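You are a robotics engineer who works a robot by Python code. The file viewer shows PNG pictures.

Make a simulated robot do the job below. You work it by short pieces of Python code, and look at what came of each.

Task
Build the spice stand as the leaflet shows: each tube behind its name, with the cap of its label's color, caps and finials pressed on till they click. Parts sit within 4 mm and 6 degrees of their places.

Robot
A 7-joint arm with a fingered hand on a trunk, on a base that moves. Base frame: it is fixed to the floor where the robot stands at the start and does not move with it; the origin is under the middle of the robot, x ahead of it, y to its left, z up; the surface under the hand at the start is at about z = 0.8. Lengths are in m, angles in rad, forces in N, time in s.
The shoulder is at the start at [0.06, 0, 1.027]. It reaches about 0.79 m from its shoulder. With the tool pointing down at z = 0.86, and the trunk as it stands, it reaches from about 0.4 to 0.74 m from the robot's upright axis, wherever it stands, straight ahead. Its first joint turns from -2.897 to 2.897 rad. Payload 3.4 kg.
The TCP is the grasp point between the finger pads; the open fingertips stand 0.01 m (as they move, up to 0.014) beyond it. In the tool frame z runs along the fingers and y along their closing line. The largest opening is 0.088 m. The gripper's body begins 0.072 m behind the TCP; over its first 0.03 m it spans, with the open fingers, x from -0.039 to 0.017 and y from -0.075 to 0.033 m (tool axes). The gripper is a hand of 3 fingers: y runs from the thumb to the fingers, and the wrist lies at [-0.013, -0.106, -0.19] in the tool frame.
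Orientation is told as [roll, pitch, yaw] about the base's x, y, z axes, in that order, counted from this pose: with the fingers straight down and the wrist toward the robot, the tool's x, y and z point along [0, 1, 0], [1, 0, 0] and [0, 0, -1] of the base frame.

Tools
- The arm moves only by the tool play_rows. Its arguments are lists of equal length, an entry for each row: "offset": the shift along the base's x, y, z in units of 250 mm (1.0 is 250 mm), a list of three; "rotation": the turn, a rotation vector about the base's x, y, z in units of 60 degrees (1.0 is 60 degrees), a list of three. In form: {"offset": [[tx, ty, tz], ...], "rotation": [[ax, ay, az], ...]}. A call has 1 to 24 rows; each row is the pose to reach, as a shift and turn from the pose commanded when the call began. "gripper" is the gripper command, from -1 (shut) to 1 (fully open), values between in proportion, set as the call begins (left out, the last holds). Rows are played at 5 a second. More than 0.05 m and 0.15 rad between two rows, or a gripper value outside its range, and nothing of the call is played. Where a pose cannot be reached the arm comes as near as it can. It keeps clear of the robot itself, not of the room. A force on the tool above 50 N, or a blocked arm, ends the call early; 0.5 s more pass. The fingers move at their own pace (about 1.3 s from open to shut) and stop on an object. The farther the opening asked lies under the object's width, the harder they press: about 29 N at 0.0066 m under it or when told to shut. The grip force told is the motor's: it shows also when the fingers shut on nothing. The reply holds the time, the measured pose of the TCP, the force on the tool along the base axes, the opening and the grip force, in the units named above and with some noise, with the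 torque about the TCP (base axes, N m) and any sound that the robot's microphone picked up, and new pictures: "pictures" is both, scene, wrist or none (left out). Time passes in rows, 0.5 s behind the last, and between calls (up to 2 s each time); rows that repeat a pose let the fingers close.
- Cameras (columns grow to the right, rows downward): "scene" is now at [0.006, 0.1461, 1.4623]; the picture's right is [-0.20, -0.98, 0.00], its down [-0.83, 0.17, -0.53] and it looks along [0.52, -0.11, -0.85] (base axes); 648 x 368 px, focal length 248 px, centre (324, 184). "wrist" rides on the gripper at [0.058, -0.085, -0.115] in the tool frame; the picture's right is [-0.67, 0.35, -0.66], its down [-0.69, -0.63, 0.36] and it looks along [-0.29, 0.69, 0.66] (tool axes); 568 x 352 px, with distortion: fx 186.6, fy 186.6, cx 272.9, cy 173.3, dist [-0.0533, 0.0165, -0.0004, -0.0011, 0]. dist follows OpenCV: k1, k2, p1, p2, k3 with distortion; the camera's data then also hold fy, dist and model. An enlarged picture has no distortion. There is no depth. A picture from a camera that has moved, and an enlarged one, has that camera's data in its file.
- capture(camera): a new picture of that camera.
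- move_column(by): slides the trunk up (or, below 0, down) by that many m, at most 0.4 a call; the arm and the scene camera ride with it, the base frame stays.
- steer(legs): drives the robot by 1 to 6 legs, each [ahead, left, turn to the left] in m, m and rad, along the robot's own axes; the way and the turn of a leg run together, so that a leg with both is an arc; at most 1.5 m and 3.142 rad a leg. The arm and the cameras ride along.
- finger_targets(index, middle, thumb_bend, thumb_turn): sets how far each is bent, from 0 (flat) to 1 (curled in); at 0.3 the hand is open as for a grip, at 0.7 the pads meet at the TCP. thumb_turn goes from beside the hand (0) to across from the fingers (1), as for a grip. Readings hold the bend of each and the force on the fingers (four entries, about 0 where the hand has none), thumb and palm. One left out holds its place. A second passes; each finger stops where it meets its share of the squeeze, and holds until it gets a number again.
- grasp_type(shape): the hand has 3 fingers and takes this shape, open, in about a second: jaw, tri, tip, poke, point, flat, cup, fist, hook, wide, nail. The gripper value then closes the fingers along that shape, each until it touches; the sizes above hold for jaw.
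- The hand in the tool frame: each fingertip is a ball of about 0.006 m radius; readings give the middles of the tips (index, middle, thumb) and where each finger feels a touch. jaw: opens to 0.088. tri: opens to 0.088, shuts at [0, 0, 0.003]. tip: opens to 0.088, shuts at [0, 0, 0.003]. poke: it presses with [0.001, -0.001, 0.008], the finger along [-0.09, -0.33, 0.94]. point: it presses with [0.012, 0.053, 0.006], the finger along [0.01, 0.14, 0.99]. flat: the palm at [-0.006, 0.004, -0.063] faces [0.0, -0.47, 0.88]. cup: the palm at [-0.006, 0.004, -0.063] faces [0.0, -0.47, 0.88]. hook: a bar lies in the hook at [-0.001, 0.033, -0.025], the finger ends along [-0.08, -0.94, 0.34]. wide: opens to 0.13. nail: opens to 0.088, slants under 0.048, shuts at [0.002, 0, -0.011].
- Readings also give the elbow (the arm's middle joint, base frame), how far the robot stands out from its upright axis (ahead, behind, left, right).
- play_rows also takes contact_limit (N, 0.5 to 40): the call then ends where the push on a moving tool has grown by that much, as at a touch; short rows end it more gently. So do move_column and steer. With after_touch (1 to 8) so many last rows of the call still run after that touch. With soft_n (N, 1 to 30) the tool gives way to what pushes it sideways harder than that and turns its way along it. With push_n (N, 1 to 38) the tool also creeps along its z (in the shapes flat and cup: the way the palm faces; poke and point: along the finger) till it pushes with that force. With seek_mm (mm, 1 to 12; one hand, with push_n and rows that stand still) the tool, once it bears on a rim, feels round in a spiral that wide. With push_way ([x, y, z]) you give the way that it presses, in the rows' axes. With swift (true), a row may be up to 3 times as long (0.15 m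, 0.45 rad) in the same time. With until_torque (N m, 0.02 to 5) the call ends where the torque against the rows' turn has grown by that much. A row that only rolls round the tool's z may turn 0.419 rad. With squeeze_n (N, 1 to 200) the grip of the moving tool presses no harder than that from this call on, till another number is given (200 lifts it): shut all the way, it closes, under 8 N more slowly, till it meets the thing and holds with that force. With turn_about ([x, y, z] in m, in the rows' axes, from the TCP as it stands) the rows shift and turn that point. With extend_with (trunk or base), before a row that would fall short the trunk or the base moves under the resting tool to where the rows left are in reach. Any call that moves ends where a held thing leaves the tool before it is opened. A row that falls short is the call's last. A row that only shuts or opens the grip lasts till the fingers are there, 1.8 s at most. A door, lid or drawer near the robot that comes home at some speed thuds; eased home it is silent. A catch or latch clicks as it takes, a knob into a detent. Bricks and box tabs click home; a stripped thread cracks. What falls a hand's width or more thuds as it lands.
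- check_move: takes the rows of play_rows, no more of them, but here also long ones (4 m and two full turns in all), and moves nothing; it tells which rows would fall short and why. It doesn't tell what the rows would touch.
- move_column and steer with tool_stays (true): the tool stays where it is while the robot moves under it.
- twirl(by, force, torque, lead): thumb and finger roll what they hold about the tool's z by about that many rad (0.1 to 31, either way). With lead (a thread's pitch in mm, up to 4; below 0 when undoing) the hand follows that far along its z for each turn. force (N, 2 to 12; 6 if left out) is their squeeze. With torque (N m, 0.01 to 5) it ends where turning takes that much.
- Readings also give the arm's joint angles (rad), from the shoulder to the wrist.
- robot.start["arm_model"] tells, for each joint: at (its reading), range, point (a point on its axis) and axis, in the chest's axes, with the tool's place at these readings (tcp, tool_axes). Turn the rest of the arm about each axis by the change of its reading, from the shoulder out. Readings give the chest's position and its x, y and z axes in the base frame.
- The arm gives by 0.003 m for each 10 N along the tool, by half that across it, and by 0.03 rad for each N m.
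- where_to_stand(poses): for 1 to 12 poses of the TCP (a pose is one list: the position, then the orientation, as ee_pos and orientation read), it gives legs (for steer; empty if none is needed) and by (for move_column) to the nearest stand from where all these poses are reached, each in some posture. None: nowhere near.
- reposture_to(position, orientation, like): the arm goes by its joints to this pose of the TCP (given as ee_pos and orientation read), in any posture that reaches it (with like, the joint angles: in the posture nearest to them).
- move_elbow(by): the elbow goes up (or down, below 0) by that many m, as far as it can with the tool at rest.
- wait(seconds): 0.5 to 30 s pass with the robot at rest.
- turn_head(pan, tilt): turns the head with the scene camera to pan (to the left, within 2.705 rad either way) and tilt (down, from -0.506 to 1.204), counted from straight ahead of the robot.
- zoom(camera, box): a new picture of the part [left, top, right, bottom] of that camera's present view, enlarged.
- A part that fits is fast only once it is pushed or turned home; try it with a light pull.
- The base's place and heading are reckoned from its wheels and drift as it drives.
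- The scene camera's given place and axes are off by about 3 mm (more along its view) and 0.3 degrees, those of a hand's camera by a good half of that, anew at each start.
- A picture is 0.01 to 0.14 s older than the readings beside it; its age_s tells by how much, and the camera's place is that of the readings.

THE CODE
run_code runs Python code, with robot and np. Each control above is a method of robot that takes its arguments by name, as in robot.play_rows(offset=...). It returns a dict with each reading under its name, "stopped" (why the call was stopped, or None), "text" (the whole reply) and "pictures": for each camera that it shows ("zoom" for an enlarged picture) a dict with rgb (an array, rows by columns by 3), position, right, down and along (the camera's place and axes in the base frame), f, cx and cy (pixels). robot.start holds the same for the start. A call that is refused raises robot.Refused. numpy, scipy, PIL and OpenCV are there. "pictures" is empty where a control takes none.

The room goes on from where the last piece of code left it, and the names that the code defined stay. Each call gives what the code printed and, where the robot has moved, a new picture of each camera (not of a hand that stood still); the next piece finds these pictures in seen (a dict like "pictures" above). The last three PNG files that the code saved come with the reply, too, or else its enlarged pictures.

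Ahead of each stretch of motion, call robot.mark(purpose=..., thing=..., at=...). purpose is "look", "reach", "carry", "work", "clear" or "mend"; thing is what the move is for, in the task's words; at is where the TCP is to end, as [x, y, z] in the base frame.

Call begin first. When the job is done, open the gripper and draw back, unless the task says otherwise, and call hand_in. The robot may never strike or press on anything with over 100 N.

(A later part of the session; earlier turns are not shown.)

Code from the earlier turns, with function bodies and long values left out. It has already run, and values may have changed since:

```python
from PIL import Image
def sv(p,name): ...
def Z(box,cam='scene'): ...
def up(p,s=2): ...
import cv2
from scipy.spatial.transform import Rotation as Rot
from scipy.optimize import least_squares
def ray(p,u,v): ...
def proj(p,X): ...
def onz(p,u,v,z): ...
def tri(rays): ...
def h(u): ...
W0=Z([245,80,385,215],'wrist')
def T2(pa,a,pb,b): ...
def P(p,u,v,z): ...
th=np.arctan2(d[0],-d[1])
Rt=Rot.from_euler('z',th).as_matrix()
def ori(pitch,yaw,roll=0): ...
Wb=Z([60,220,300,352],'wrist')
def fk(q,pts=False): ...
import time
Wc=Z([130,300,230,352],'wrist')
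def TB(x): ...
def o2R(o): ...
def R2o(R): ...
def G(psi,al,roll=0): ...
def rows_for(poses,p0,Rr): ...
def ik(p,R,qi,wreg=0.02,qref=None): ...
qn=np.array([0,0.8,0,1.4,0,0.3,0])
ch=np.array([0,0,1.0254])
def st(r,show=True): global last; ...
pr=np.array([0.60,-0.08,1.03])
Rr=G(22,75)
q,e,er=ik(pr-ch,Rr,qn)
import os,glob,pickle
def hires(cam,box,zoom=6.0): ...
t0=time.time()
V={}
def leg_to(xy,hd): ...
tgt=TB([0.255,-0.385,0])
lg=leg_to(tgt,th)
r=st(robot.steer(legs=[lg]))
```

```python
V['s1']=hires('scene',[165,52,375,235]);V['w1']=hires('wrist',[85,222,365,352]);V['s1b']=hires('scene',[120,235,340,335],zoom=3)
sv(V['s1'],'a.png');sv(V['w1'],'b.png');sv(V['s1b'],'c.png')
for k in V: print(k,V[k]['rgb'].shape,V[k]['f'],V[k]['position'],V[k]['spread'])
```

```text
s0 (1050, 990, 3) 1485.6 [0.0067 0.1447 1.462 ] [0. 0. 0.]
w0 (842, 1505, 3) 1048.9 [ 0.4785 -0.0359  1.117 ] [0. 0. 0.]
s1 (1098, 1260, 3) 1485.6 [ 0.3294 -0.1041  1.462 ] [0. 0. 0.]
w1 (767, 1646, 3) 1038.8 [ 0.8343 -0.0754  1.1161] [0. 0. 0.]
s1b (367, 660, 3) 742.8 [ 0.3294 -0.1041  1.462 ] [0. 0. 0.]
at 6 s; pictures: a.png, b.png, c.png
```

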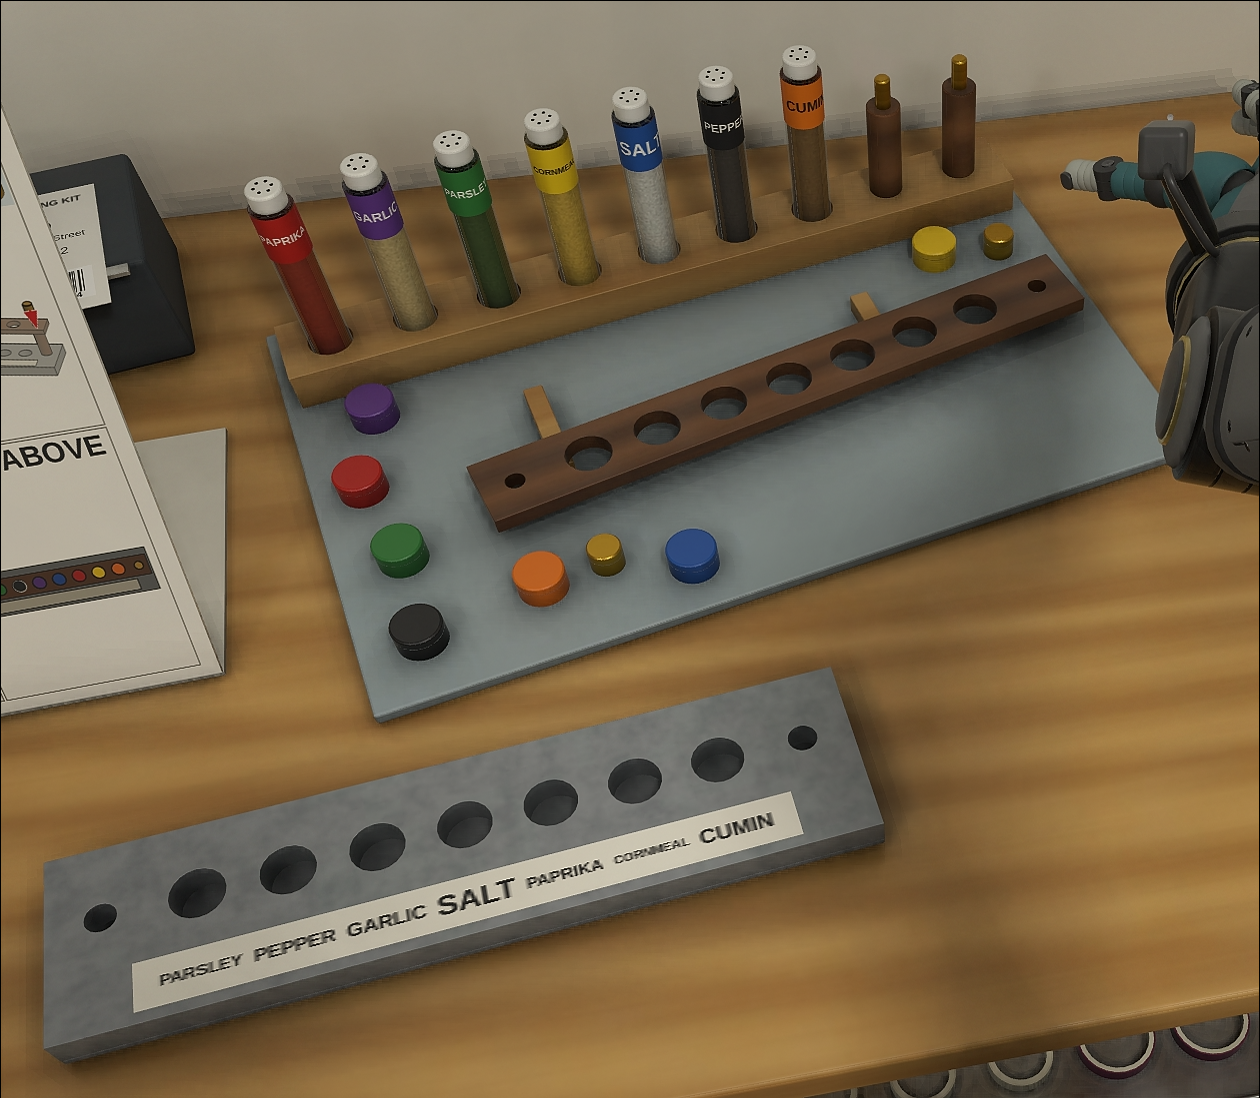

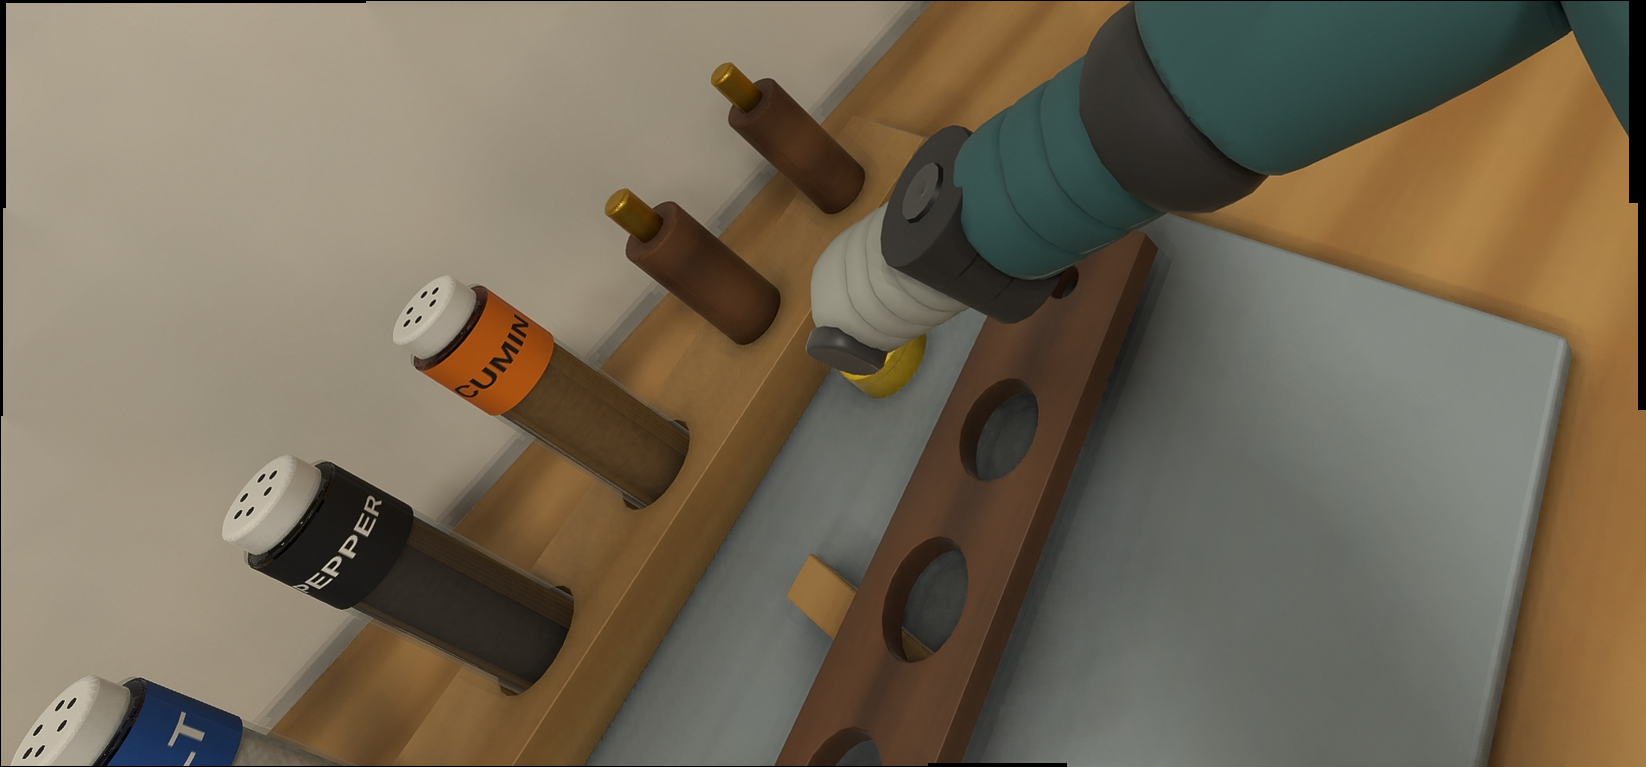

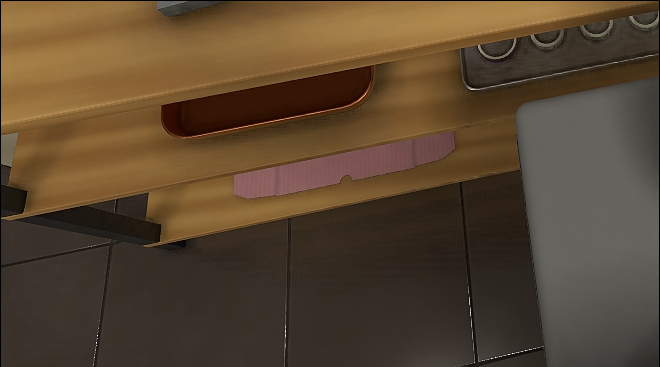

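```python
OBS={}
OBS['s0']=dict(hL=(265,882),h1=(338,839),h2=(404,799),h3=(468,761),h4=(530,724),h5=(589,689),h6=(647,654),h7=(703,621),hR=(759,588),cFL=(188,867),cNL=(283,979),cNR=(855,621),cFR=(752,538),
 paprika=(106,279),garlic=(180,243),parsley=(250,208),cornmeal=(318,175),salt=(382,143),pepper=(444,112),cumin=(504,82),p1=(568,96),p2=(621,69),
 rL=(411,486),r1=(461,451),r2=(505,418),r3=(549,386),r4=(592,356),r5=(632,326),r6=(672,298),r7=(710,270),rR=(749,243),rc1=(363,490),rc2=(415,520),rc3=(791,241),rc4=(743,221),
 purple=(237,471),red=(265,523),green=(336,560),black=(392,609),orange=(471,545),blue=(587,492),yellow=(644,237),fin1=(514,513),fin2=(692,218),matNL=(396,691),matNR=(929,329))
OBS['s1']=dict(hL=(100,917),h1=(197,892),h2=(288,869),h3=(377,846),h4=(465,824),h5=(551,802),h6=(635,780),h7=(717,759),hR=(802,738),cFL=(44,863),cNL=(44,1047),cNR=(884,826),cFR=(831,667),
 paprika=(262,189),garlic=(358,165),parsley=(451,142),cornmeal=(541,120),salt=(629,98),pepper=(715,77),cumin=(799,55),p1=(882,78),p2=(959,58),
 rL=(515,480),r1=(588,453),r2=(657,427),r3=(723,402),r4=(789,378),r5=(852,354),r6=(914,331),r7=(975,308),rR=(1037,286),rc1=(467,467),rc2=(497,523),rc3=(1083,298),rc4=(1046,254),
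 purple=(371,401),red=(358,474),green=(398,542),black=(416,624),orange=(539,570),blue=(691,548),yellow=(934,241),fin1=(603,548),fin2=(998,234),matNL=(375,718))
OBS['w0']=dict(cornmeal=(126,685),salt=(282,515),pepper=(409,381),cumin=(513,265),p1=(646,202),p2=(716,121),r2=(631,784),r3=(712,634),r4=(779,508),r5=(836,402),r6=(885,311),r7=(927,233),rR=(966,161),rc3=(1014,119),rc4=(949,144),yellow=(846,257),fin2=(899,185),hR=(1168,797),cFR=(1111,662),cNR=(1384,704),matNR=(1217,71))
OBS['w1']=dict(pepper=(256,496),cumin=(423,310),p1=(618,201),p2=(723,73),r7=(999,429),r6=(925,598),matNR=(1567,339),rc3=(1142,231))
V['w00']=dict(W0,cam='wrist',cx=W0['cx']-.5,cy=W0['cy']-.5)
OBS['w00']={k:(h(u),h(v)) for k,(u,v) in dict(hL=(353,539),h1=(417,559),cFL=(312,456),cNL=(315,652),red=(490,263),green=(513,338),garlic=(643,85),parsley=(680,116),cumin=(801,215),p1=(795,253),p2=(820,269)).items()}
STAND=dict(s0=0,w0=0,w00=0,s1=1,w1=1,s1b=1)
ZG={}
for n in 'hL h1 h2 h3 h4 h5 h6 h7 hR cFL cNL cNR cFR'.split(): ZG[n]='base'
for n in 'paprika garlic parsley cornmeal salt pepper cumin'.split(): ZG[n]='tube'
for n in 'rL r1 r2 r3 r4 r5 r6 r7 rR rc1 rc2 rc3 rc4'.split(): ZG[n]='rail'
for n in 'purple red green black orange blue yellow'.split(): ZG[n]='cap'
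ZG.update(p1='post',p2='post',fin1='fin',fin2='fin',matNL='mat',matNR='mat')
def corr(p,mount,stand=(0,0,0),ve=np.zeros(6),piv=np.array([0.4,-0.2,0])):
    Rc=np.array([p['right'],p['down'],p['along']]).T
    u,_,vt=np.linalg.svd(Rc);Rc=u@vt
    m=mount+ve
    pos=np.array(p['position'])+Rc@m[:3];Rc=Rc@Rot.from_rotvec(m[3:]).as_matrix()
    Rs=Rot.from_euler('z',stand[2]).as_matrix()
    pos=Rs@(pos-piv)+piv+[stand[0],stand[1],0];Rc=Rs@Rc
    return dict(p,position=pos,right=Rc[:,0],down=Rc[:,1],along=Rc[:,2])
def BA(ref,verbose=True):
    names=sorted({n for o in OBS.values() for n in o});views=list(OBS);stands=sorted({STAND[v] for v in views}-{ref});zs=sorted({ZG[n] for n in names if n in ZG})
    X0={}
    for n in names:
        rs=[ray(V[v],*OBS[v][n]) for v in views if n in OBS[v]]
        X0[n]=tri(rs)[0] if len(rs)>1 else (LM[n] if 'LM' in globals() and n in LM else rs[0][0]+rs[0][1]*0.5)
    def unpack(x):
        i=12;mt=dict(scene=x[:6],wrist=x[6:12]);sd={ref:np.zeros(3)}
        for s in stands: sd[s]=x[i:i+3];i+=3
        ve={}
        for v in views: ve[v]=x[i:i+6];i+=6
        zz={}
        for g in zs: zz[g]=x[i];i+=1
        X={}
        for n in names: X[n]=x[i:i+3];i+=3
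        return mt,sd,ve,zz,X
    def res(x,det=False):
        mt,sd,ve,zz,X=unpack(x);out=[];D={}
        for v in views:
            pc=corr(V[v],mt[V[v]['cam']],sd[STAND[v]],ve[v]);ns=list(OBS[v])
            e=proj(pc,np.array([X[n] for n in ns]))-np.array([OBS[v][n] for n in ns]);D[v]=dict(zip(ns,e))
            out.append(e.ravel()/(0.8 if V[v]['cam']=='scene' else 1.3))
            out.append(ve[v]/np.array([.0005]*3+[.0012]*3))
        out.append(mt['scene']/np.array([.003,.003,.005,.005,.005,.005]));out.append(mt['wrist']/np.array([.0018,.0018,.003,.003,.003,.003]))
        for s in stands: out.append(sd[s]/np.array([.02,.02,.03]))
        out.append(np.array([(X[n][2]-zz[ZG[n]])/0.0002 for n in names if n in ZG]))
        return D if det else np.concatenate(out)
    x0=np.r_[np.zeros(12+3*len(stands)+6*len(views)),[np.mean([X0[n][2] for n in names if ZG.get(n)==g]) for g in zs],np.concatenate([X0[n] for n in names])]
    s=least_squares(res,x0,x_scale=0.001);s=least_squares(res,s.x,x_scale=0.001,loss='soft_l1',f_scale=2,max_nfev=30)
    mt,sd,ve,zz,X=unpack(s.x);D=res(s.x,True)
    cov=np.linalg.inv(s.jac.T@s.jac);sg=unpack(np.sqrt(np.diag(cov)))
    if verbose:
        print('mount',mt,'\n sig',sg[0]);print('stands',sd);print('z',{k:round(v,4) for k,v in zz.items()},{k:round(v,4) for k,v in sg[3].items()})
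        for v in views: print(v,'rms',np.sqrt(np.mean([e@e for e in D[v].values()])).round(2),'ve',ve[v],{n:e.round(1) for n,e in D[v].items() if np.linalg.norm(e)>2.5})
    return mt,sd,ve,zz,X,sg
MT,SD,VE,ZZ,LM,SG=BA(1)
for n,x in LM.items(): print(n,x,(Rt.T@x)[:2],SG[4][n])
```

```text
mount {'scene': array([-0.0004, -0.0005, -0.0045, -0.0046,  0.0016, -0.0095]), 'wrist': array([ 0.0005, -0.001 ,  0.0014,  0.0012, -0.0031,  0.0026])} 
 sig {'scene': array([0.0016, 0.0016, 0.0035, 0.0017, 0.0017, 0.0024]), 'wrist': array([0.001 , 0.0014, 0.0027, 0.0018, 0.0016, 0.0023])}
stands {1: array([0., 0., 0.]), 0: array([-0.0031, -0.0002, -0.0029])}
z {'base': np.float64(0.8254), 'cap': np.float64(0.8259), 'fin': np.float64(0.8274), 'mat': np.float64(0.81), 'post': np.float64(0.9134), 'rail': np.float64(0.8334), 'tube': np.float64(0.9417)} {'base': np.float64(0.0019), 'cap': np.float64(0.002), 'fin': np.float64(0.0022), 'mat': np.float64(0.0021), 'post': np.float64(0.002), 'rail': np.float64(0.002), 'tube': np.float64(0.0019)}
s0 rms 0.69 ve [-0.0002  0.     -0.0001 -0.     -0.0005 -0.0008] {}
s1 rms 0.6 ve [ 0.0002 -0.      0.     -0.0002  0.0006  0.0004] {}
w0 rms 1.11 ve [ 0.0002 -0.0001  0.      0.      0.0003  0.0007] {'rc4': array([ 2.6, -0.4])}
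w1 rms 1.3 ve [-0.0001  0.0001 -0.0001  0.0001 -0.0003  0.0002] {}
w00 rms 1.0 ve [-0.     -0.      0.0001  0.0001 -0.0005 -0.0004] {}
black [0.7485 0.2858 0.8259] [ 0.7998 -0.0475] [0.0027 0.0017 0.002 ]
blue [0.8338 0.1577 0.8259] [ 0.8248 -0.1994] [0.0029 0.0013 0.002 ]
cFL [0.5696 0.4023 0.8253] [0.6846 0.1323] [0.0027 0.0023 0.0019]
cFR [0.7716 0.0595 0.8254] [ 0.7278 -0.2633] [0.0026 0.0011 0.0019]
cNL [0.4836 0.3515 0.8253] [0.5854 0.1214] [0.0025 0.0022 0.0019]
cNR [0.6843 0.0084 0.8254] [ 0.6271 -0.2739] [0.0024 0.0011 0.0019]
cornmeal [1.0257 0.2929 0.9417] [ 1.0553 -0.1551] [0.0036 0.0018 0.0019]
cumin [1.1197 0.1672 0.9417] [ 1.0893 -0.3083] [0.0039 0.0015 0.0019]
fin1 [0.8212 0.2053 0.8274] [ 0.8329 -0.1508] [0.003  0.0014 0.0022]
fin2 [1.1344 0.0457 0.8274] [ 1.0527 -0.4251] [0.0041 0.0013 0.0022]
garlic [0.9639 0.3767 0.9417] [ 1.0335 -0.0533] [0.0034 0.0021 0.0019]
green [0.8    0.319  0.8259] [ 0.8604 -0.0384] [0.0029 0.0018 0.002 ]
h1 [0.5723 0.3221 0.8254] [0.6541 0.0581] [0.0025 0.002  0.0019]
h2 [0.594  0.2852 0.8254] [0.6587 0.0156] [0.0025 0.0019 0.0019]
h3 [0.6157 0.2484 0.8254] [ 0.6634 -0.027 ] [0.0025 0.0017 0.0019]
h4 [0.6374 0.2112 0.8254] [ 0.6678 -0.0697] [0.0025 0.0015 0.0019]
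h5 [0.6591 0.1744 0.8253] [ 0.6725 -0.1122] [0.0025 0.0014 0.0019]
h6 [0.681  0.1375 0.8254] [ 0.6773 -0.1549] [0.0025 0.0013 0.0019]
h7 [0.7025 0.1007 0.8254] [ 0.6817 -0.1973] [0.0025 0.0012 0.0019]
hL [0.5495 0.3609 0.8254] [0.6494 0.1028] [0.0026 0.0022 0.0019]
hR [0.7248 0.0621 0.8254] [ 0.6861 -0.2416] [0.0025 0.0011 0.0019]
matNL [0.695  0.2903 0.81  ] [ 0.7529 -0.0214] [0.0027 0.0018 0.0021]
matNR [ 0.9911 -0.1078  0.8099] [ 0.859 -0.506] [0.0032 0.0012 0.0021]
orange [0.7987 0.2348 0.8259] [ 0.8245 -0.1146] [0.0028 0.0015 0.002 ]
p1 [1.1517 0.1252 0.9134] [ 1.1012 -0.3597] [0.0041 0.0014 0.002 ]
p2 [1.1829 0.0835 0.9134] [ 1.1125 -0.4106] [0.0042 0.0014 0.002 ]
paprika [0.9327 0.4187 0.9417] [ 1.0224 -0.0021] [0.0034 0.0023 0.0019]
parsley [0.9952 0.3349 0.9417] [ 1.0448 -0.1042] [0.0035 0.0019 0.0019]
pepper [1.0887 0.2094 0.9416] [ 1.0784 -0.2571] [0.0037 0.0016 0.0019]
purple [0.8994 0.3807 0.8259] [ 0.9764 -0.0231] [0.0033 0.0021 0.002 ]
r1 [0.882  0.2348 0.8334] [ 0.9005 -0.1489] [0.003  0.0015 0.002 ]
r2 [0.911  0.2034 0.8334] [ 0.914  -0.1894] [0.0031 0.0014 0.002 ]
r3 [0.9396 0.1715 0.8334] [ 0.9269 -0.2302] [0.0032 0.0013 0.002 ]
r4 [0.968  0.1392 0.8334] [ 0.9395 -0.2714] [0.0032 0.0012 0.002 ]
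r5 [0.9969 0.1075 0.8334] [ 0.9529 -0.3122] [0.0033 0.0012 0.002 ]
r6 [1.0248 0.0753 0.8334] [ 0.965 -0.353] [0.0034 0.0011 0.002 ]
r7 [1.0535 0.0435 0.8334] [ 0.978  -0.3938] [0.0035 0.0011 0.002 ]
rL [0.8527 0.2682 0.8334] [ 0.8876 -0.1064] [0.003  0.0016 0.002 ]
rR [1.0831 0.0098 0.8334] [ 0.9913 -0.4367] [0.0037 0.0012 0.002 ]
rc1 [0.8555 0.2987 0.8334] [ 0.9026 -0.0798] [0.003  0.0017 0.002 ]
rc2 [0.8198 0.2665 0.8333] [ 0.8569 -0.0944] [0.0029 0.0017 0.002 ]
rc3 [ 1.08   -0.0208  0.8334] [ 0.9757 -0.4633] [0.0036 0.0012 0.002 ]
rc4 [1.1138 0.0102 0.8334] [ 1.0194 -0.449 ] [0.0038 0.0012 0.002 ]
red [0.843  0.3628 0.8259] [ 0.9176 -0.0162] [0.0031 0.002  0.002 ]
salt [1.0572 0.2511 0.9416] [ 1.0669 -0.2061] [0.0037 0.0017 0.0019]
yellow [1.119  0.0852 0.8259] [ 1.0549 -0.3828] [0.0039 0.0013 0.002 ]
at 6 s; pictures: none, as the robot has not moved
```

```python
def CV(v): return corr(V[v],MT[V[v]['cam']],SD[STAND[v]],VE.get(v,np.zeros(6)))
pc=CV('s1b')
def rob(x):
    X,Y,H=last['robot x, y, heading'];return Rot.from_euler('z',-H).as_matrix()@(np.array(x)-[X,Y,0])
for nm,z,pts in [('low shelf',0.113,[(145,246),(300,214),(518,171)]),('mid',0.45,[(5,220),(515,118)]),('top',0.803,[(0,124),(400,44)])]:
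    print(nm,[rob(onz(pc,*uv,z))[:2] for uv in pts])
pc=CV('s1')
print('top',[rob(onz(pc,*uv,0.803))[:2] for uv in [(660,1092),(1255,992)]])
pw=corr(dict(Wb,cx=Wb['cx']-.5,cy=Wb['cy']-.5),MT['wrist'])
for z in (0.15,0.25): print('base front',[onz(pw,h(u),h(v),z)[:2] for u,v in [(600,543),(700,597),(795,655)]])
pw=corr(dict(Wc,cx=Wc['cx']-.5,cy=Wc['cy']-.5),MT['wrist'])
for z in (0.08,0.15,0.25): print('base front',[onz(pw,h(u),h(v),z)[:2] for u,v in [(600,317),(850,455),(1100,590),(330,222),(90,600),(520,280)]])
def circ(c,r,n=64,ax=None):
    a=np.linspace(0,2*np.pi,n+1);P_=np.stack([np.cos(a),np.sin(a),0*a],1)*r
    if ax is not None: P_=P_@Rot.align_vectors([ax],[[0,0,1]])[0].as_matrix().T
    return np.array(c)+P_
def crop(p,X,half=120,s=4,curves=[],pts=[],rot=None,gamma=1.0):
    c=proj(p,X)[0] if len(X)==3 else np.array(X,float)
    hx,hy=(half,half) if np.isscalar(half) else half
    A=np.eye(2)*s
    if rot=='up' and len(X)==3:
        d=proj(p,np.array(X)+[0,0,0.002])[0]-c;a=np.arctan2(d[0],-d[1]);A=s*np.array([[np.cos(a),np.sin(a)],[-np.sin(a),np.cos(a)]])
    M=np.c_[A,np.array([hx*s,hy*s])-A@c]
    im=cv2.warpAffine(p['rgb'],M,(int(2*hx*s),int(2*hy*s)),flags=cv2.INTER_CUBIC)
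    if gamma!=1: im=(255*(im/255.)**gamma).astype(np.uint8)
    for cv_ in curves:
        col=(0,255,255)
        if isinstance(cv_,tuple): cv_,col=cv_
        uv=proj(p,cv_)@M[:,:2].T+M[:,2]
        if len(uv)>20:
            for q in uv[::2]: cv2.circle(im,tuple(np.round(q*16).astype(int)),16,col,-1,cv2.LINE_AA,4)
        else: cv2.polylines(im,[np.round(uv*16).astype(np.int32)],False,col,1,cv2.LINE_AA,4)
    for q in pts:
        col=(255,0,255)
        if isinstance(q,tuple): q,col=q
        uv=proj(p,q)[0]@M[:,:2].T+M[:,2];cv2.drawMarker(im,tuple(np.round(uv).astype(int)),col,cv2.MARKER_CROSS,12,1)
    crop.M=M
    return im
def montage(ims,name,cols=None):
    cols=cols or len(ims);H=max(i.shape[0] for i in ims);W=max(i.shape[1] for i in ims);rows=-(-len(ims)//cols)
    o=np.zeros((rows*H,cols*W,3),np.uint8)
    for k,i in enumerate(ims): o[k//cols*H:k//cols*H+i.shape[0],k%cols*W:k%cols*W+i.shape[1]]=i
    Image.fromarray(o).save(name)
def at(n,z): return np.r_[LM[n][:2],z]
cs=[]
for n in ('p1','p2'): cs+=[circ(LM[n],0.0045),circ(at(n,0.893),0.0045),circ(at(n,0.893),0.011),circ(at(n,0.83),0.011)]
for n in ('cumin','pepper'): cs+=[circ(LM[n],0.0105),circ(at(n,0.929),0.0125),circ(at(n,0.897),0.0125),circ(at(n,0.83),0.014)]
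montage([crop(CV('w1'),at('p1',0.875),(330,230),2,cs,rot='up')],'a.png')
montage([crop(CV('s1'),at('p1',0.87),(150,110),4,cs)],'b.png')
cs=[circ(LM['hR'],0.0072),circ(LM['h7'],0.0135),circ(LM['rL'],0.0057),circ(LM['r1'],0.014),circ(LM['orange'],0.0145),circ(at('orange',0.81),0.0145),circ(LM['fin1'],0.0095),circ(at('fin1',0.81),0.0095)]
montage([crop(CV('s1'),(LM['hR']+LM['h7'])/2,(90,60),4,cs,gamma=.7),crop(CV('s1'),(LM['rL']+LM['r1'])/2,(90,60),4,cs,gamma=.7),crop(CV('s1'),(LM['orange']+LM['fin1'])/2,(90,60),4,cs,gamma=.7)],'c.png',2)
```

```text
low shelf [array([0.2792, 0.8596]), array([0.2784, 0.6126]), array([0.2739, 0.2466])]
mid [array([0.2764, 0.8559]), array([0.2749, 0.2165])]
top [array([0.2647, 0.6301]), array([0.269 , 0.2869])]
top [array([0.2699, 0.2268]), array([ 0.2638, -0.0602])]
base front [array([0.2459, 0.1066]), array([ 0.2472, -0.0113]), array([ 0.2443, -0.1362])]
base front [array([0.2449, 0.1477]), array([0.2461, 0.0416]), array([ 0.2435, -0.0708])]
base front [array([0.2422, 0.0959]), array([ 0.2426, -0.0353]), array([ 0.244 , -0.1784]), array([0.2285, 0.2132]), array([0.1168, 0.2084]), array([0.2402, 0.134 ])]
base front [array([0.2418, 0.1235]), array([0.2422, 0.0008]), array([ 0.2435, -0.1328]), array([0.2291, 0.2331]), array([0.1247, 0.2286]), array([0.24 , 0.159])]
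base front [array([0.2413, 0.1628]), array([0.2417, 0.0525]), array([ 0.2428, -0.0677]), array([0.2298, 0.2615]), array([0.1359, 0.2574]), array([0.2397, 0.1948])]
at 6 s; pictures: a.png, b.png, c.png
```

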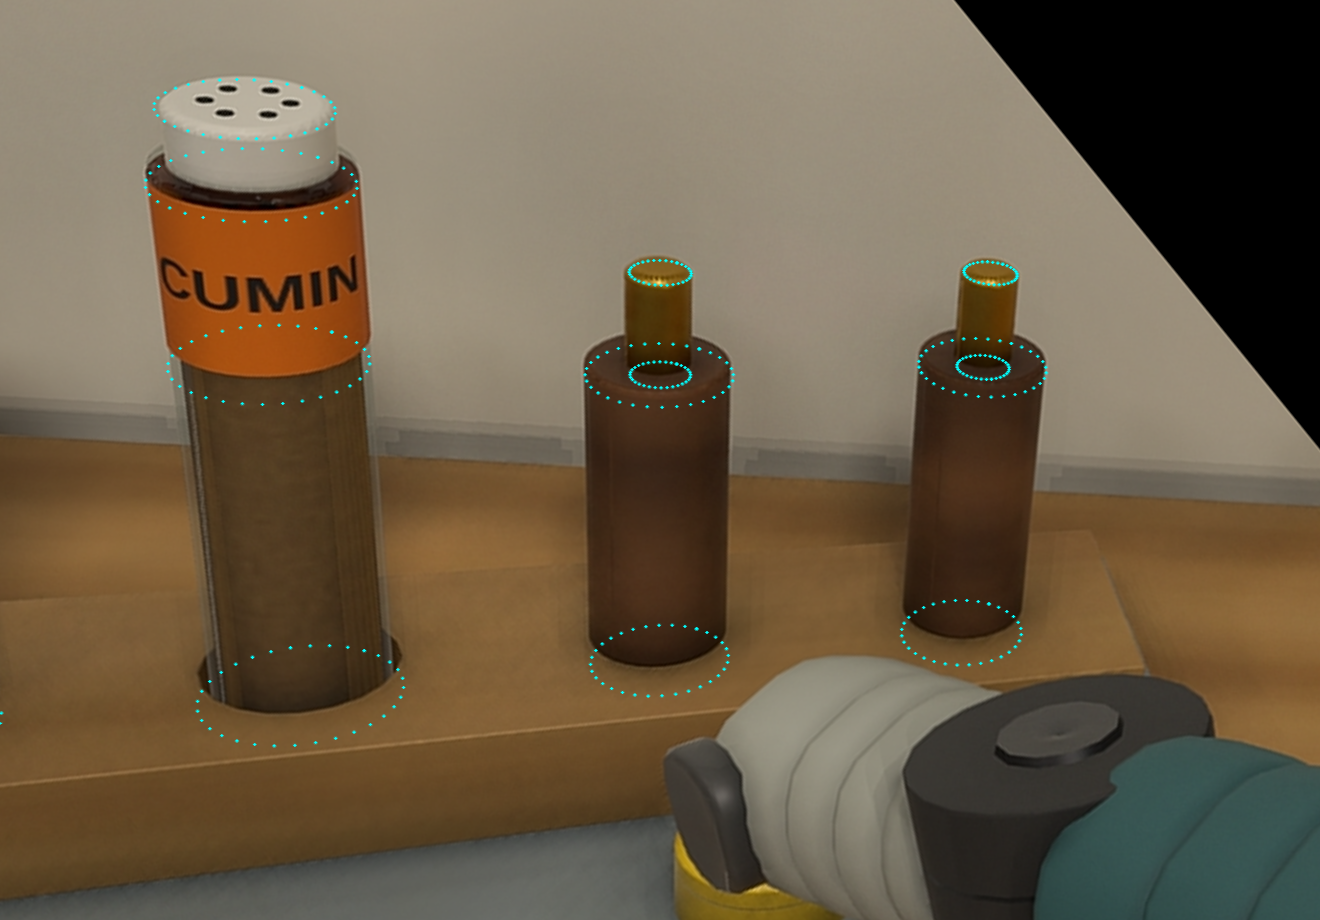

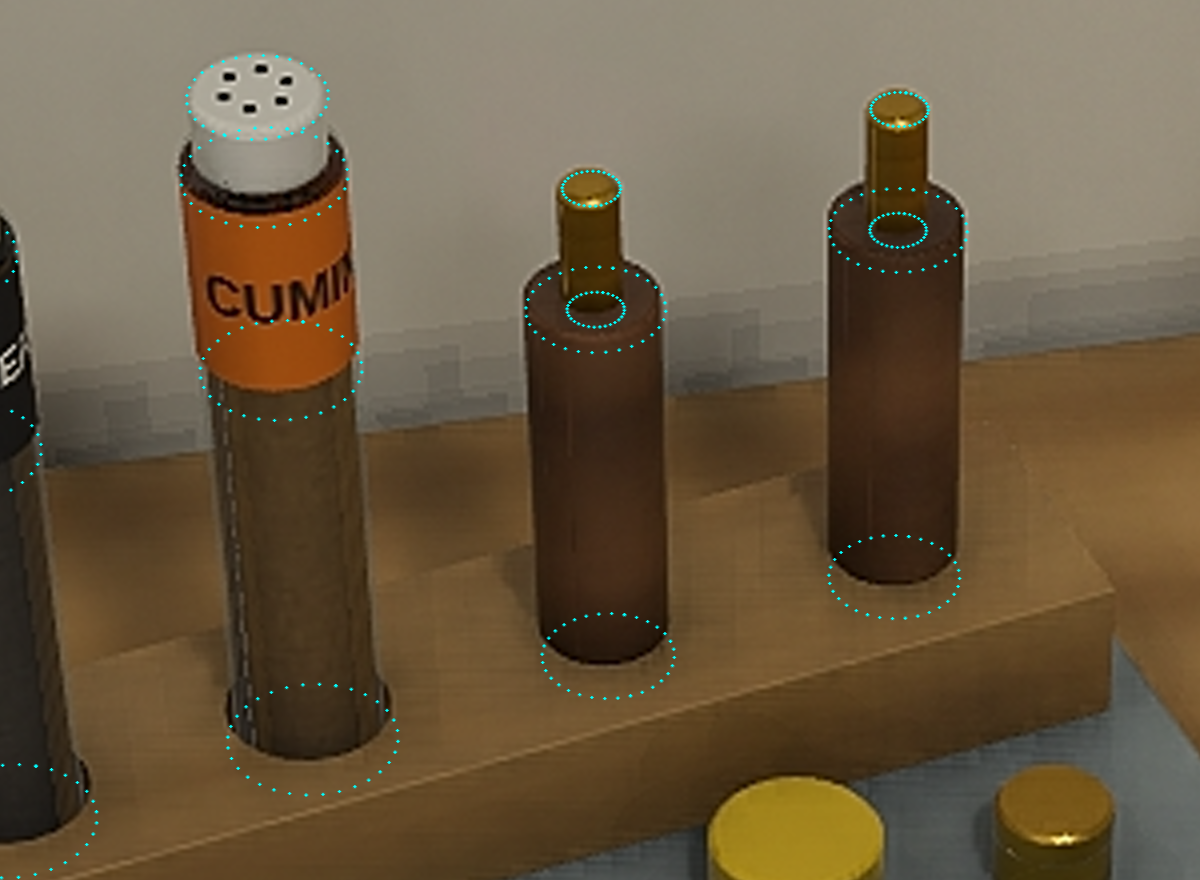

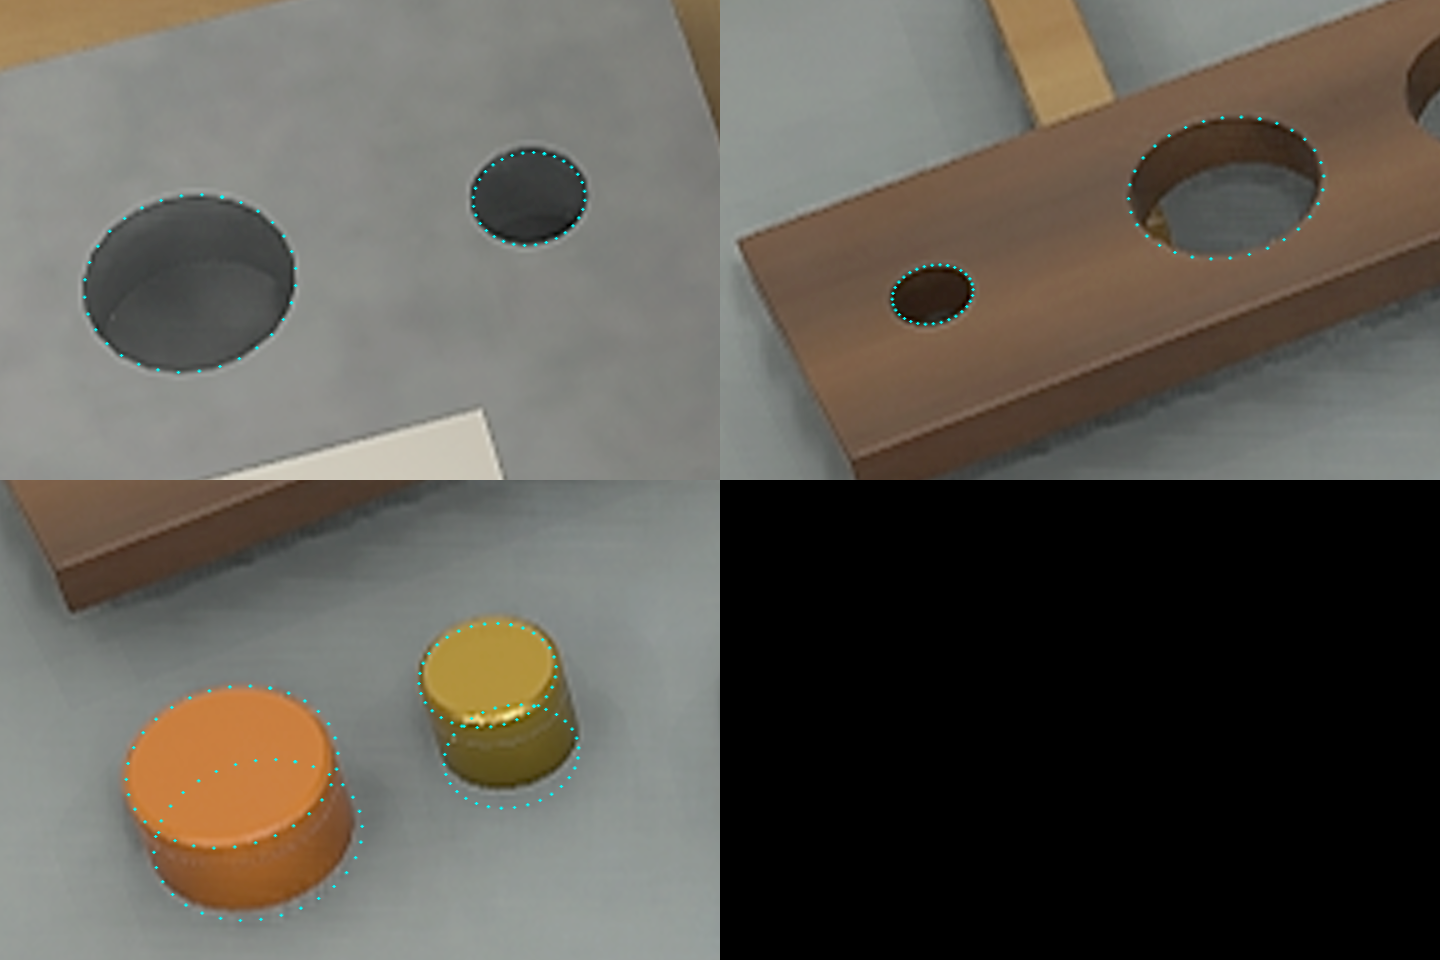

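```python
r=robot.capture(camera='wrist'); print([k for k in r.keys()], r['text'])
robot.mark(purpose='reach',thing='first post',at=[0.98,-0.057,0.97])
r=st(robot.steer(legs=[[0.020,0,-0.003]],contact_limit=10))
print(Rt.T@np.r_[r['robot x, y, heading'][:2],0], r['robot x, y, heading'][2]-th)
r=st(robot.move_column(by=-0.06))
```

```text
['stopped', 'text', 'taken', 'pictures'] taken
t: 7.1 | stopped: None | ee_pos: [0.9817, -0.0569, 1.0291] | orientation: [1.307, 0.001, -0.766] | force: [0.0, 0.2, -0.3] | moment: [0.02, -0.02, -0.02] | finger_gap: 0.0876 | finger_force: 0.0 | finger forces: [0.0, 0.0, 0.0, 0.0, 0.0, 0.2] | joint angles: [0.147, 0.239, -0.01, 2.155, 0.204, -0.623, 1.271] | chest position: [0.4013, -0.2301, 1.0259] | robot x, y, heading: [0.3985, -0.2326, 0.422]
[ 0.2675 -0.376   0.    ] -0.002045530077494473
t: 8.5 | stopped: None | ee_pos: [0.98, -0.0606, 0.9696] | orientation: [1.309, -0.001, -0.766] | force: [0.8, 0.0, -0.3] | moment: [0.06, -0.05, 0.0] | finger_gap: 0.0876 | finger_force: 0.1 | finger forces: [0.1, 0.2, 0.0, 0.0, 0.1, 0.0] | joint angles: [0.147, 0.237, -0.01, 2.155, 0.204, -0.621, 1.271] | chest position: [0.3991, -0.2304, 0.9663] | robot x, y, heading: [0.3982, -0.2327, 0.422]
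at 9 s; pictures: scene, wrist
```

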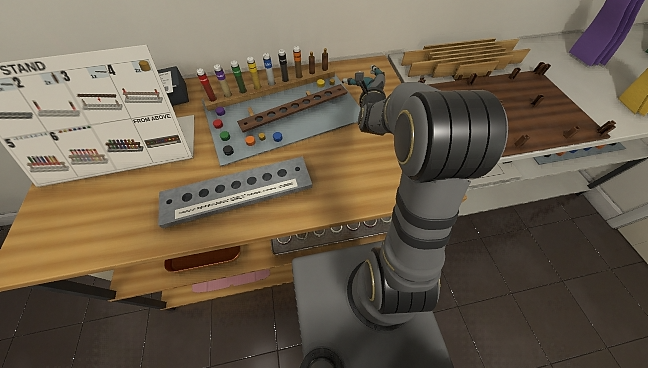

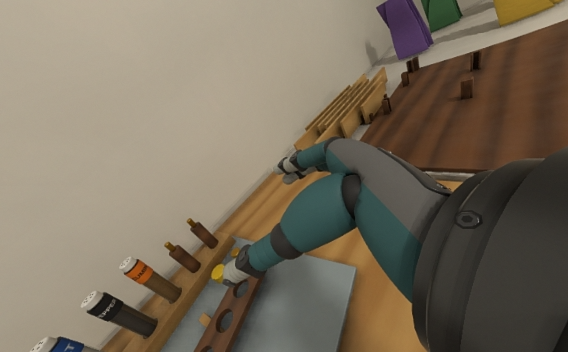

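```python
from scipy.ndimage import map_coordinates,gaussian_filter
def sil(p,c,r,z0,z1,parts='tsb',ax=np.array([0,0,1.]),n=24):
    """outline of a cylinder about c+ax*[z0,z1]: t top far arc, T top near arc, s sides, b bottom near arc, B far bottom"""
    c=np.array(c,float);v=np.array(p['position'])-c;v=v-ax*(v@ax);d=np.linalg.norm(v);e1=v/d;e2=np.cross(ax,e1);a0=np.arccos(min(r/d,1))
    def arc(z,a,b): 
        t=np.linspace(a,b,n);return c+ax*z+r*(np.cos(t)[:,None]*e1+np.sin(t)[:,None]*e2)
    out=[]
    if 't' in parts: out.append(arc(z1,a0,2*np.pi-a0))
    if 'T' in parts: out.append(arc(z1,-a0,a0))
    if 'b' in parts: out.append(arc(z0,-a0,a0))
    if 'B' in parts: out.append(arc(z0,a0,2*np.pi-a0))
    for sg,k in ((1,'l'),(-1,'r')):
        if 's' in parts or k in parts: out.append(c+ax*np.linspace(z0,z1,n)[:,None]+r*(np.cos(a0)*e1+sg*np.sin(a0)*e2))
    return out
def grads(p):
    if 'g' not in p or p['g'][2] is not p['rgb']:
        im=np.sqrt(p['rgb'].astype(np.float32)+4)
        im=cv2.GaussianBlur(im,(0,0),0.9)
        p['g']=(cv2.Sobel(im,cv2.CV_32F,1,0,ksize=3)/8,cv2.Sobel(im,cv2.CV_32F,0,1,ksize=3)/8,p['rgb'])
    return p['g']
def escore(p,uv,nr):
    gx,gy,_=grads(p);sh=uv.shape[:-1]
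    mx=uv[...,0].reshape(-1,sh[-1]).astype(np.float32);my=uv[...,1].reshape(-1,sh[-1]).astype(np.float32)
    a=cv2.remap(gx,mx,my,cv2.INTER_LINEAR);b=cv2.remap(gy,mx,my,cv2.INTER_LINEAR)
    g=a*nr[...,0].reshape(-1,sh[-1],1)+b*nr[...,1].reshape(-1,sh[-1],1)
    return np.tanh(np.linalg.norm(g,axis=-1)/1.2).mean(-1).reshape(sh[:-1])
def uvn(p,curves):
    U=[];N=[]
    for c in curves:
        u=proj(p,c);t=np.gradient(u,axis=0);t/=np.linalg.norm(t,axis=1)[:,None]+1e-9;U.append(u);N.append(t[:,::-1]*[1,-1])
    return np.vstack(U),np.vstack(N)
def shiftfit(p,curves,w=8):
    U,N=uvn(p,curves);c=np.zeros(2)
    for ww,stp in ((w,1.0),(1.0,0.125)):
        g=np.arange(-ww,ww+1e-6,stp);S=np.stack(np.meshgrid(g,g),-1).reshape(-1,2)+c
        sc=escore(p,U[None]+S[:,None],N[None]);c=S[np.argmax(sc)]
    return c,float(sc.max())
def dots(p,X,w=1.0):
    c=proj(p,X)[0];U=proj(p,circ(X,0.0088));m=np.zeros(p['rgb'].shape[:2],np.uint8)
    R=int(np.ptp(U,axis=0).max());x0,y0=int(c[0]-R),int(c[1]-R)
    if x0<0 or y0<0 or x0+2*R>=m.shape[1] or y0+2*R>=m.shape[0]: return None
    g=p['rgb'][y0:y0+2*R,x0:x0+2*R].astype(np.float32).min(2)
    k=max(5,int(R*0.28)|1);cl=cv2.morphologyEx(g,cv2.MORPH_CLOSE,cv2.getStructuringElement(cv2.MORPH_ELLIPSE,(k,k)))
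    bh=(cl-g)*(cl>0.7*np.percentile(g,97));n,lab,stt,cen=cv2.connectedComponentsWithStats((bh>0.35*bh.max()).astype(np.uint8))
    if n<7: return None
    ws=np.array([bh[lab==i].max() for i in range(1,n)]);idx=np.argsort(-ws)[:6]+1;P_=[]
    for i in idx:
        yy,xx=np.nonzero(cv2.dilate((lab==i).astype(np.uint8),np.ones((2,2),np.uint8)) | (lab==i));wv=bh[yy,xx];P_.append([(xx*wv).sum()/wv.sum()+x0,(yy*wv).sum()/wv.sum()+y0])
    W_=np.array([onz(p,u,v,X[2]) for u,v in P_]);cc=W_.mean(0);rad=np.linalg.norm(W_-cc,axis=1)
    if np.ptp(rad)>0.002: return None
    return proj(p,cc)[0]
TUBES='paprika garlic parsley cornmeal salt pepper cumin'.split();CAPS='purple red green black orange blue yellow'.split()
def model(p,n,X):
    if n in('hL','hR'): return [circ(X,0.0076)]
    if n[0]=='h': return [circ(X,0.0135)]
    if n in('rL','rR'): return [circ(X,0.0058)]
    if n[0]=='r' and len(n)==2: return [circ(X,0.014)]
    if n in('p1','p2'): return sil(p,X,0.0048,-0.009,-0.0005,'ts')+sil(p,X,0.011,-0.05,-0.018,'s')
    if n in CAPS: return sil(p,X,0.014,-0.014,-0.0006,'tsb')
    if n[:3]=='fin': return sil(p,X,0.0095,-0.015,-0.0006,'tsb')
def auto(v,names,w=8,pc=None,thr=0.3):
    pc=pc or CV(v);grads(V[v]);pc['g']=V[v]['g'];o={};H,W=pc['rgb'].shape[:2];info={}
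    for n in names:
        X=LM[n]
        if (X-pc['position'])@pc['along']<0.02: continue
        c=proj(pc,X)[0]
        if not(15<c[0]<W-15 and 15<c[1]<H-15): continue
        if n in TUBES:
            u=dots(pc,X)
            if u is not None: o[n]=tuple(u);info[n]=(u-c).round(1).tolist()
        else:
            s,sc=shiftfit(pc,model(pc,n,X),w);info[n]=(s.round(1).tolist(),round(sc,2))
            if sc>thr: o[n]=tuple(c+s)
    print(v,info);return o
HOL='hL h1 h2 h3 h4 h5 h6 h7 hR'.split();RAIL='rL r1 r2 r3 r4 r5 r6 r7 rR'.split()
ALL=HOL+RAIL+TUBES+CAPS+['p1','p2','fin1','fin2']
for v in ('s0','s1','w0','w1'):
    o=auto(v,[n for n in ALL if n in OBS[v]],4); OBS[v].update(o)
V['s2']=hires('scene',[152,40,355,228]);V['w2']=hires('wrist',[75,205,365,352]);STAND.update(s2=2,w2=2);SD[2]=np.zeros(3)
OBS['s2']=auto('s2',ALL,10);OBS['w2']=auto('w2',['p1','p2','cumin','pepper','r5','r6'],14)
sv(V['s2'],'a.png');sv(V['w2'],'b.png')
```

```text
s0 {'hL': ([0.1, 0.0], 0.98), 'h1': ([-0.1, 0.0], 0.96), 'h2': ([-0.1, 0.1], 0.97), 'h3': ([-0.1, 0.1], 0.97), 'h4': ([-0.5, 0.1], 0.96), 'h5': ([-0.2, 0.0], 0.96), 'h6': ([-0.2, 0.4], 0.96), 'h7': ([-0.1, 0.0], 0.96), 'hR': ([-0.1, -0.5], 0.98), 'rL': ([-0.1, 0.1], 0.96), 'r1': ([-0.2, -0.5], 0.85), 'r2': ([0.6, -0.1], 0.83), 'r3': ([0.6, -0.1], 0.85), 'r4': ([0.0, -0.1], 0.85), 'r5': ([0.5, 0.2], 0.88), 'r6': ([0.0, -0.1], 0.87), 'r7': ([0.0, 0.1], 0.86), 'rR': ([-0.4, -0.2], 0.94), 'paprika': [-1.6, -2.3], 'garlic': [-1.7, -2.1], 'parsley': [-1.4, -2.1], 'cornmeal': [-1.4, -2.5], 'salt': [-1.1, -2.1], 'cumin': [-1.0, -1.7], 'purple': ([-2.4, -0.5], 0.66), 'red': ([-2.5, -0.5], 0.88), 'green': ([-2.4, -0.1], 0.82), 'black': ([-1.0, -0.4], 0.94), 'orange': ([-1.0, -0.2], 0.78), 'blue': ([-0.9, -0.1], 0.84), 'yellow': ([-0.9, -1.4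], 0.78), 'p1': ([-0.9, -0.8], 0.97), 'p2': ([-0.4, -0.8], 0.98), 'fin1': ([-1.2, -1.0], 0.83), 'fin2': ([-0.9, -1.0], 0.82)}
s1 {'hL': ([-0.1, 0.8], 0.98), 'h1': ([-0.4, 0.5], 0.95), 'h2': ([-0.4, 0.6], 0.95), 'h3': ([-0.1, 0.5], 0.96), 'h4': ([-0.6, 0.2], 0.96), 'h5': ([-0.2, 0.1], 0.96), 'h6': ([-0.5, 0.5], 0.96), 'h7': ([-0.1, 0.1], 0.96), 'hR': ([0.0, -0.6], 0.98), 'rL': ([-0.2, 0.4], 0.96), 'r1': ([-0.2, -0.5], 0.76), 'r2': ([0.5, 0.2], 0.73), 'r3': ([0.5, 0.4], 0.71), 'r4': ([-0.1, 0.0], 0.71), 'r5': ([0.0, 0.5], 0.73), 'r6': ([-0.1, -0.1], 0.76), 'r7': ([-0.4, -0.1], 0.79), 'rR': ([-0.6, -0.5], 0.94), 'paprika': [-0.7, -2.4], 'garlic': [-0.8, -2.3], 'parsley': [-0.7, -2.2], 'cornmeal': [-0.4, -2.8], 'salt': [-0.3, -2.4], 'pepper': [-0.1, -1.9], 'cumin': [-0.5, -2.1], 'purple': ([-2.2, -0.9], 0.65), 'red': ([-2.2, -1.0], 0.87), 'green': ([-2.5, -0.4], 0.79), 'black': ([-1.0, -0.2], 0.93), 'orange': ([-1.0, -0.1], 0.77), 'blue': ([-0.9, -0.2], 0.78), 'yellow': ([-0.5, -1.5], 0.8), 'p1': ([-0.9, -0.8], 0.94), 'p2': ([-0.8, -0.6], 0.96), 'fin1': ([0.5, -1.9], 0.81), 'fin2': ([0.6, -1.8], 0.78)}
w0 {'hR': ([0.2, 0.1], 0.95), 'r2': ([-0.4, -1.2], 0.7), 'r3': ([0.0, -1.2], 0.71), 'r4': ([-0.6, -0.8], 0.73), 'r5': ([0.2, -0.9], 0.8), 'r6': ([-0.4, -1.1], 0.79), 'r7': ([-0.1, -1.0], 0.78), 'rR': ([-0.6, -0.5], 0.93), 'cornmeal': [-5.0, -3.8], 'salt': [-3.9, -3.5], 'pepper': [-2.8, -3.2], 'yellow': ([-2.5, -1.6], 0.7), 'p1': ([-2.2, -1.2], 0.95), 'p2': ([-1.2, -1.5], 0.95), 'fin2': ([-1.2, -2.1], 0.57)}
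w1 {'r6': ([0.4, -0.2], 0.53), 'r7': ([0.1, 0.1], 0.54), 'cumin': [-2.2, -2.7], 'p1': ([-2.2, -0.5], 0.9), 'p2': ([-1.6, -0.9], 0.92)}
s2 {'hL': ([-1.4, 1.4], 0.97), 'h1': ([-1.6, 1.1], 0.95), 'h2': ([-1.6, 1.0], 0.95), 'h3': ([-1.4, 0.9], 0.95), 'h4': ([-1.9, 0.6], 0.95), 'h5': ([-1.5, 0.5], 0.96), 'h6': ([-1.8, 0.9], 0.95), 'h7': ([-1.5, 0.5], 0.96), 'hR': ([-1.4, -0.2], 0.97), 'rL': ([-1.6, 0.8], 0.96), 'r1': ([-1.6, -0.1], 0.77), 'r2': ([-0.9, 0.6], 0.73), 'r3': ([-0.9, 0.8], 0.71), 'r4': ([-1.6, 0.4], 0.7), 'r5': ([-1.4, 0.9], 0.74), 'r6': ([-1.6, 0.0], 0.73), 'r7': ([-1.8, 0.1], 0.73), 'rR': ([-2.0, -0.2], 0.94), 'paprika': [-2.4, -2.1], 'garlic': [-2.6, -2.2], 'parsley': [-2.3, -2.0], 'cornmeal': [-1.9, -2.7], 'salt': [-1.8, -2.3], 'pepper': [-1.6, -1.9], 'cumin': [-2.0, -2.0], 'purple': ([-3.8, -0.6], 0.64), 'red': ([-3.8, -0.6], 0.87), 'green': ([-3.9, 0.0], 0.8), 'black': ([-2.2, 0.2], 0.92), 'orange': ([-2.5, 0.1], 0.77), 'blue': ([-2.2, 0.0], 0.77), 'yellow': ([-2.0, -1.6], 0.78), 'p1': ([-2.5, -0.6], 0.94), 'p2': ([-2.0, -0.6], 0.97), 'fin1': ([-0.8, -1.6], 0.8), 'fin2': ([-1.0, -1.6], 0.79)}
w2 {'p1': ([-2.0, 4.6], 0.92), 'p2': ([-0.5, 3.4], 0.92), 'cumin': [-2.7, 3.9], 'pepper': [-3.8, 5.0], 'r6': ([3.4, 9.5], 0.57)}
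at 9 s; pictures: a.png, b.png
```

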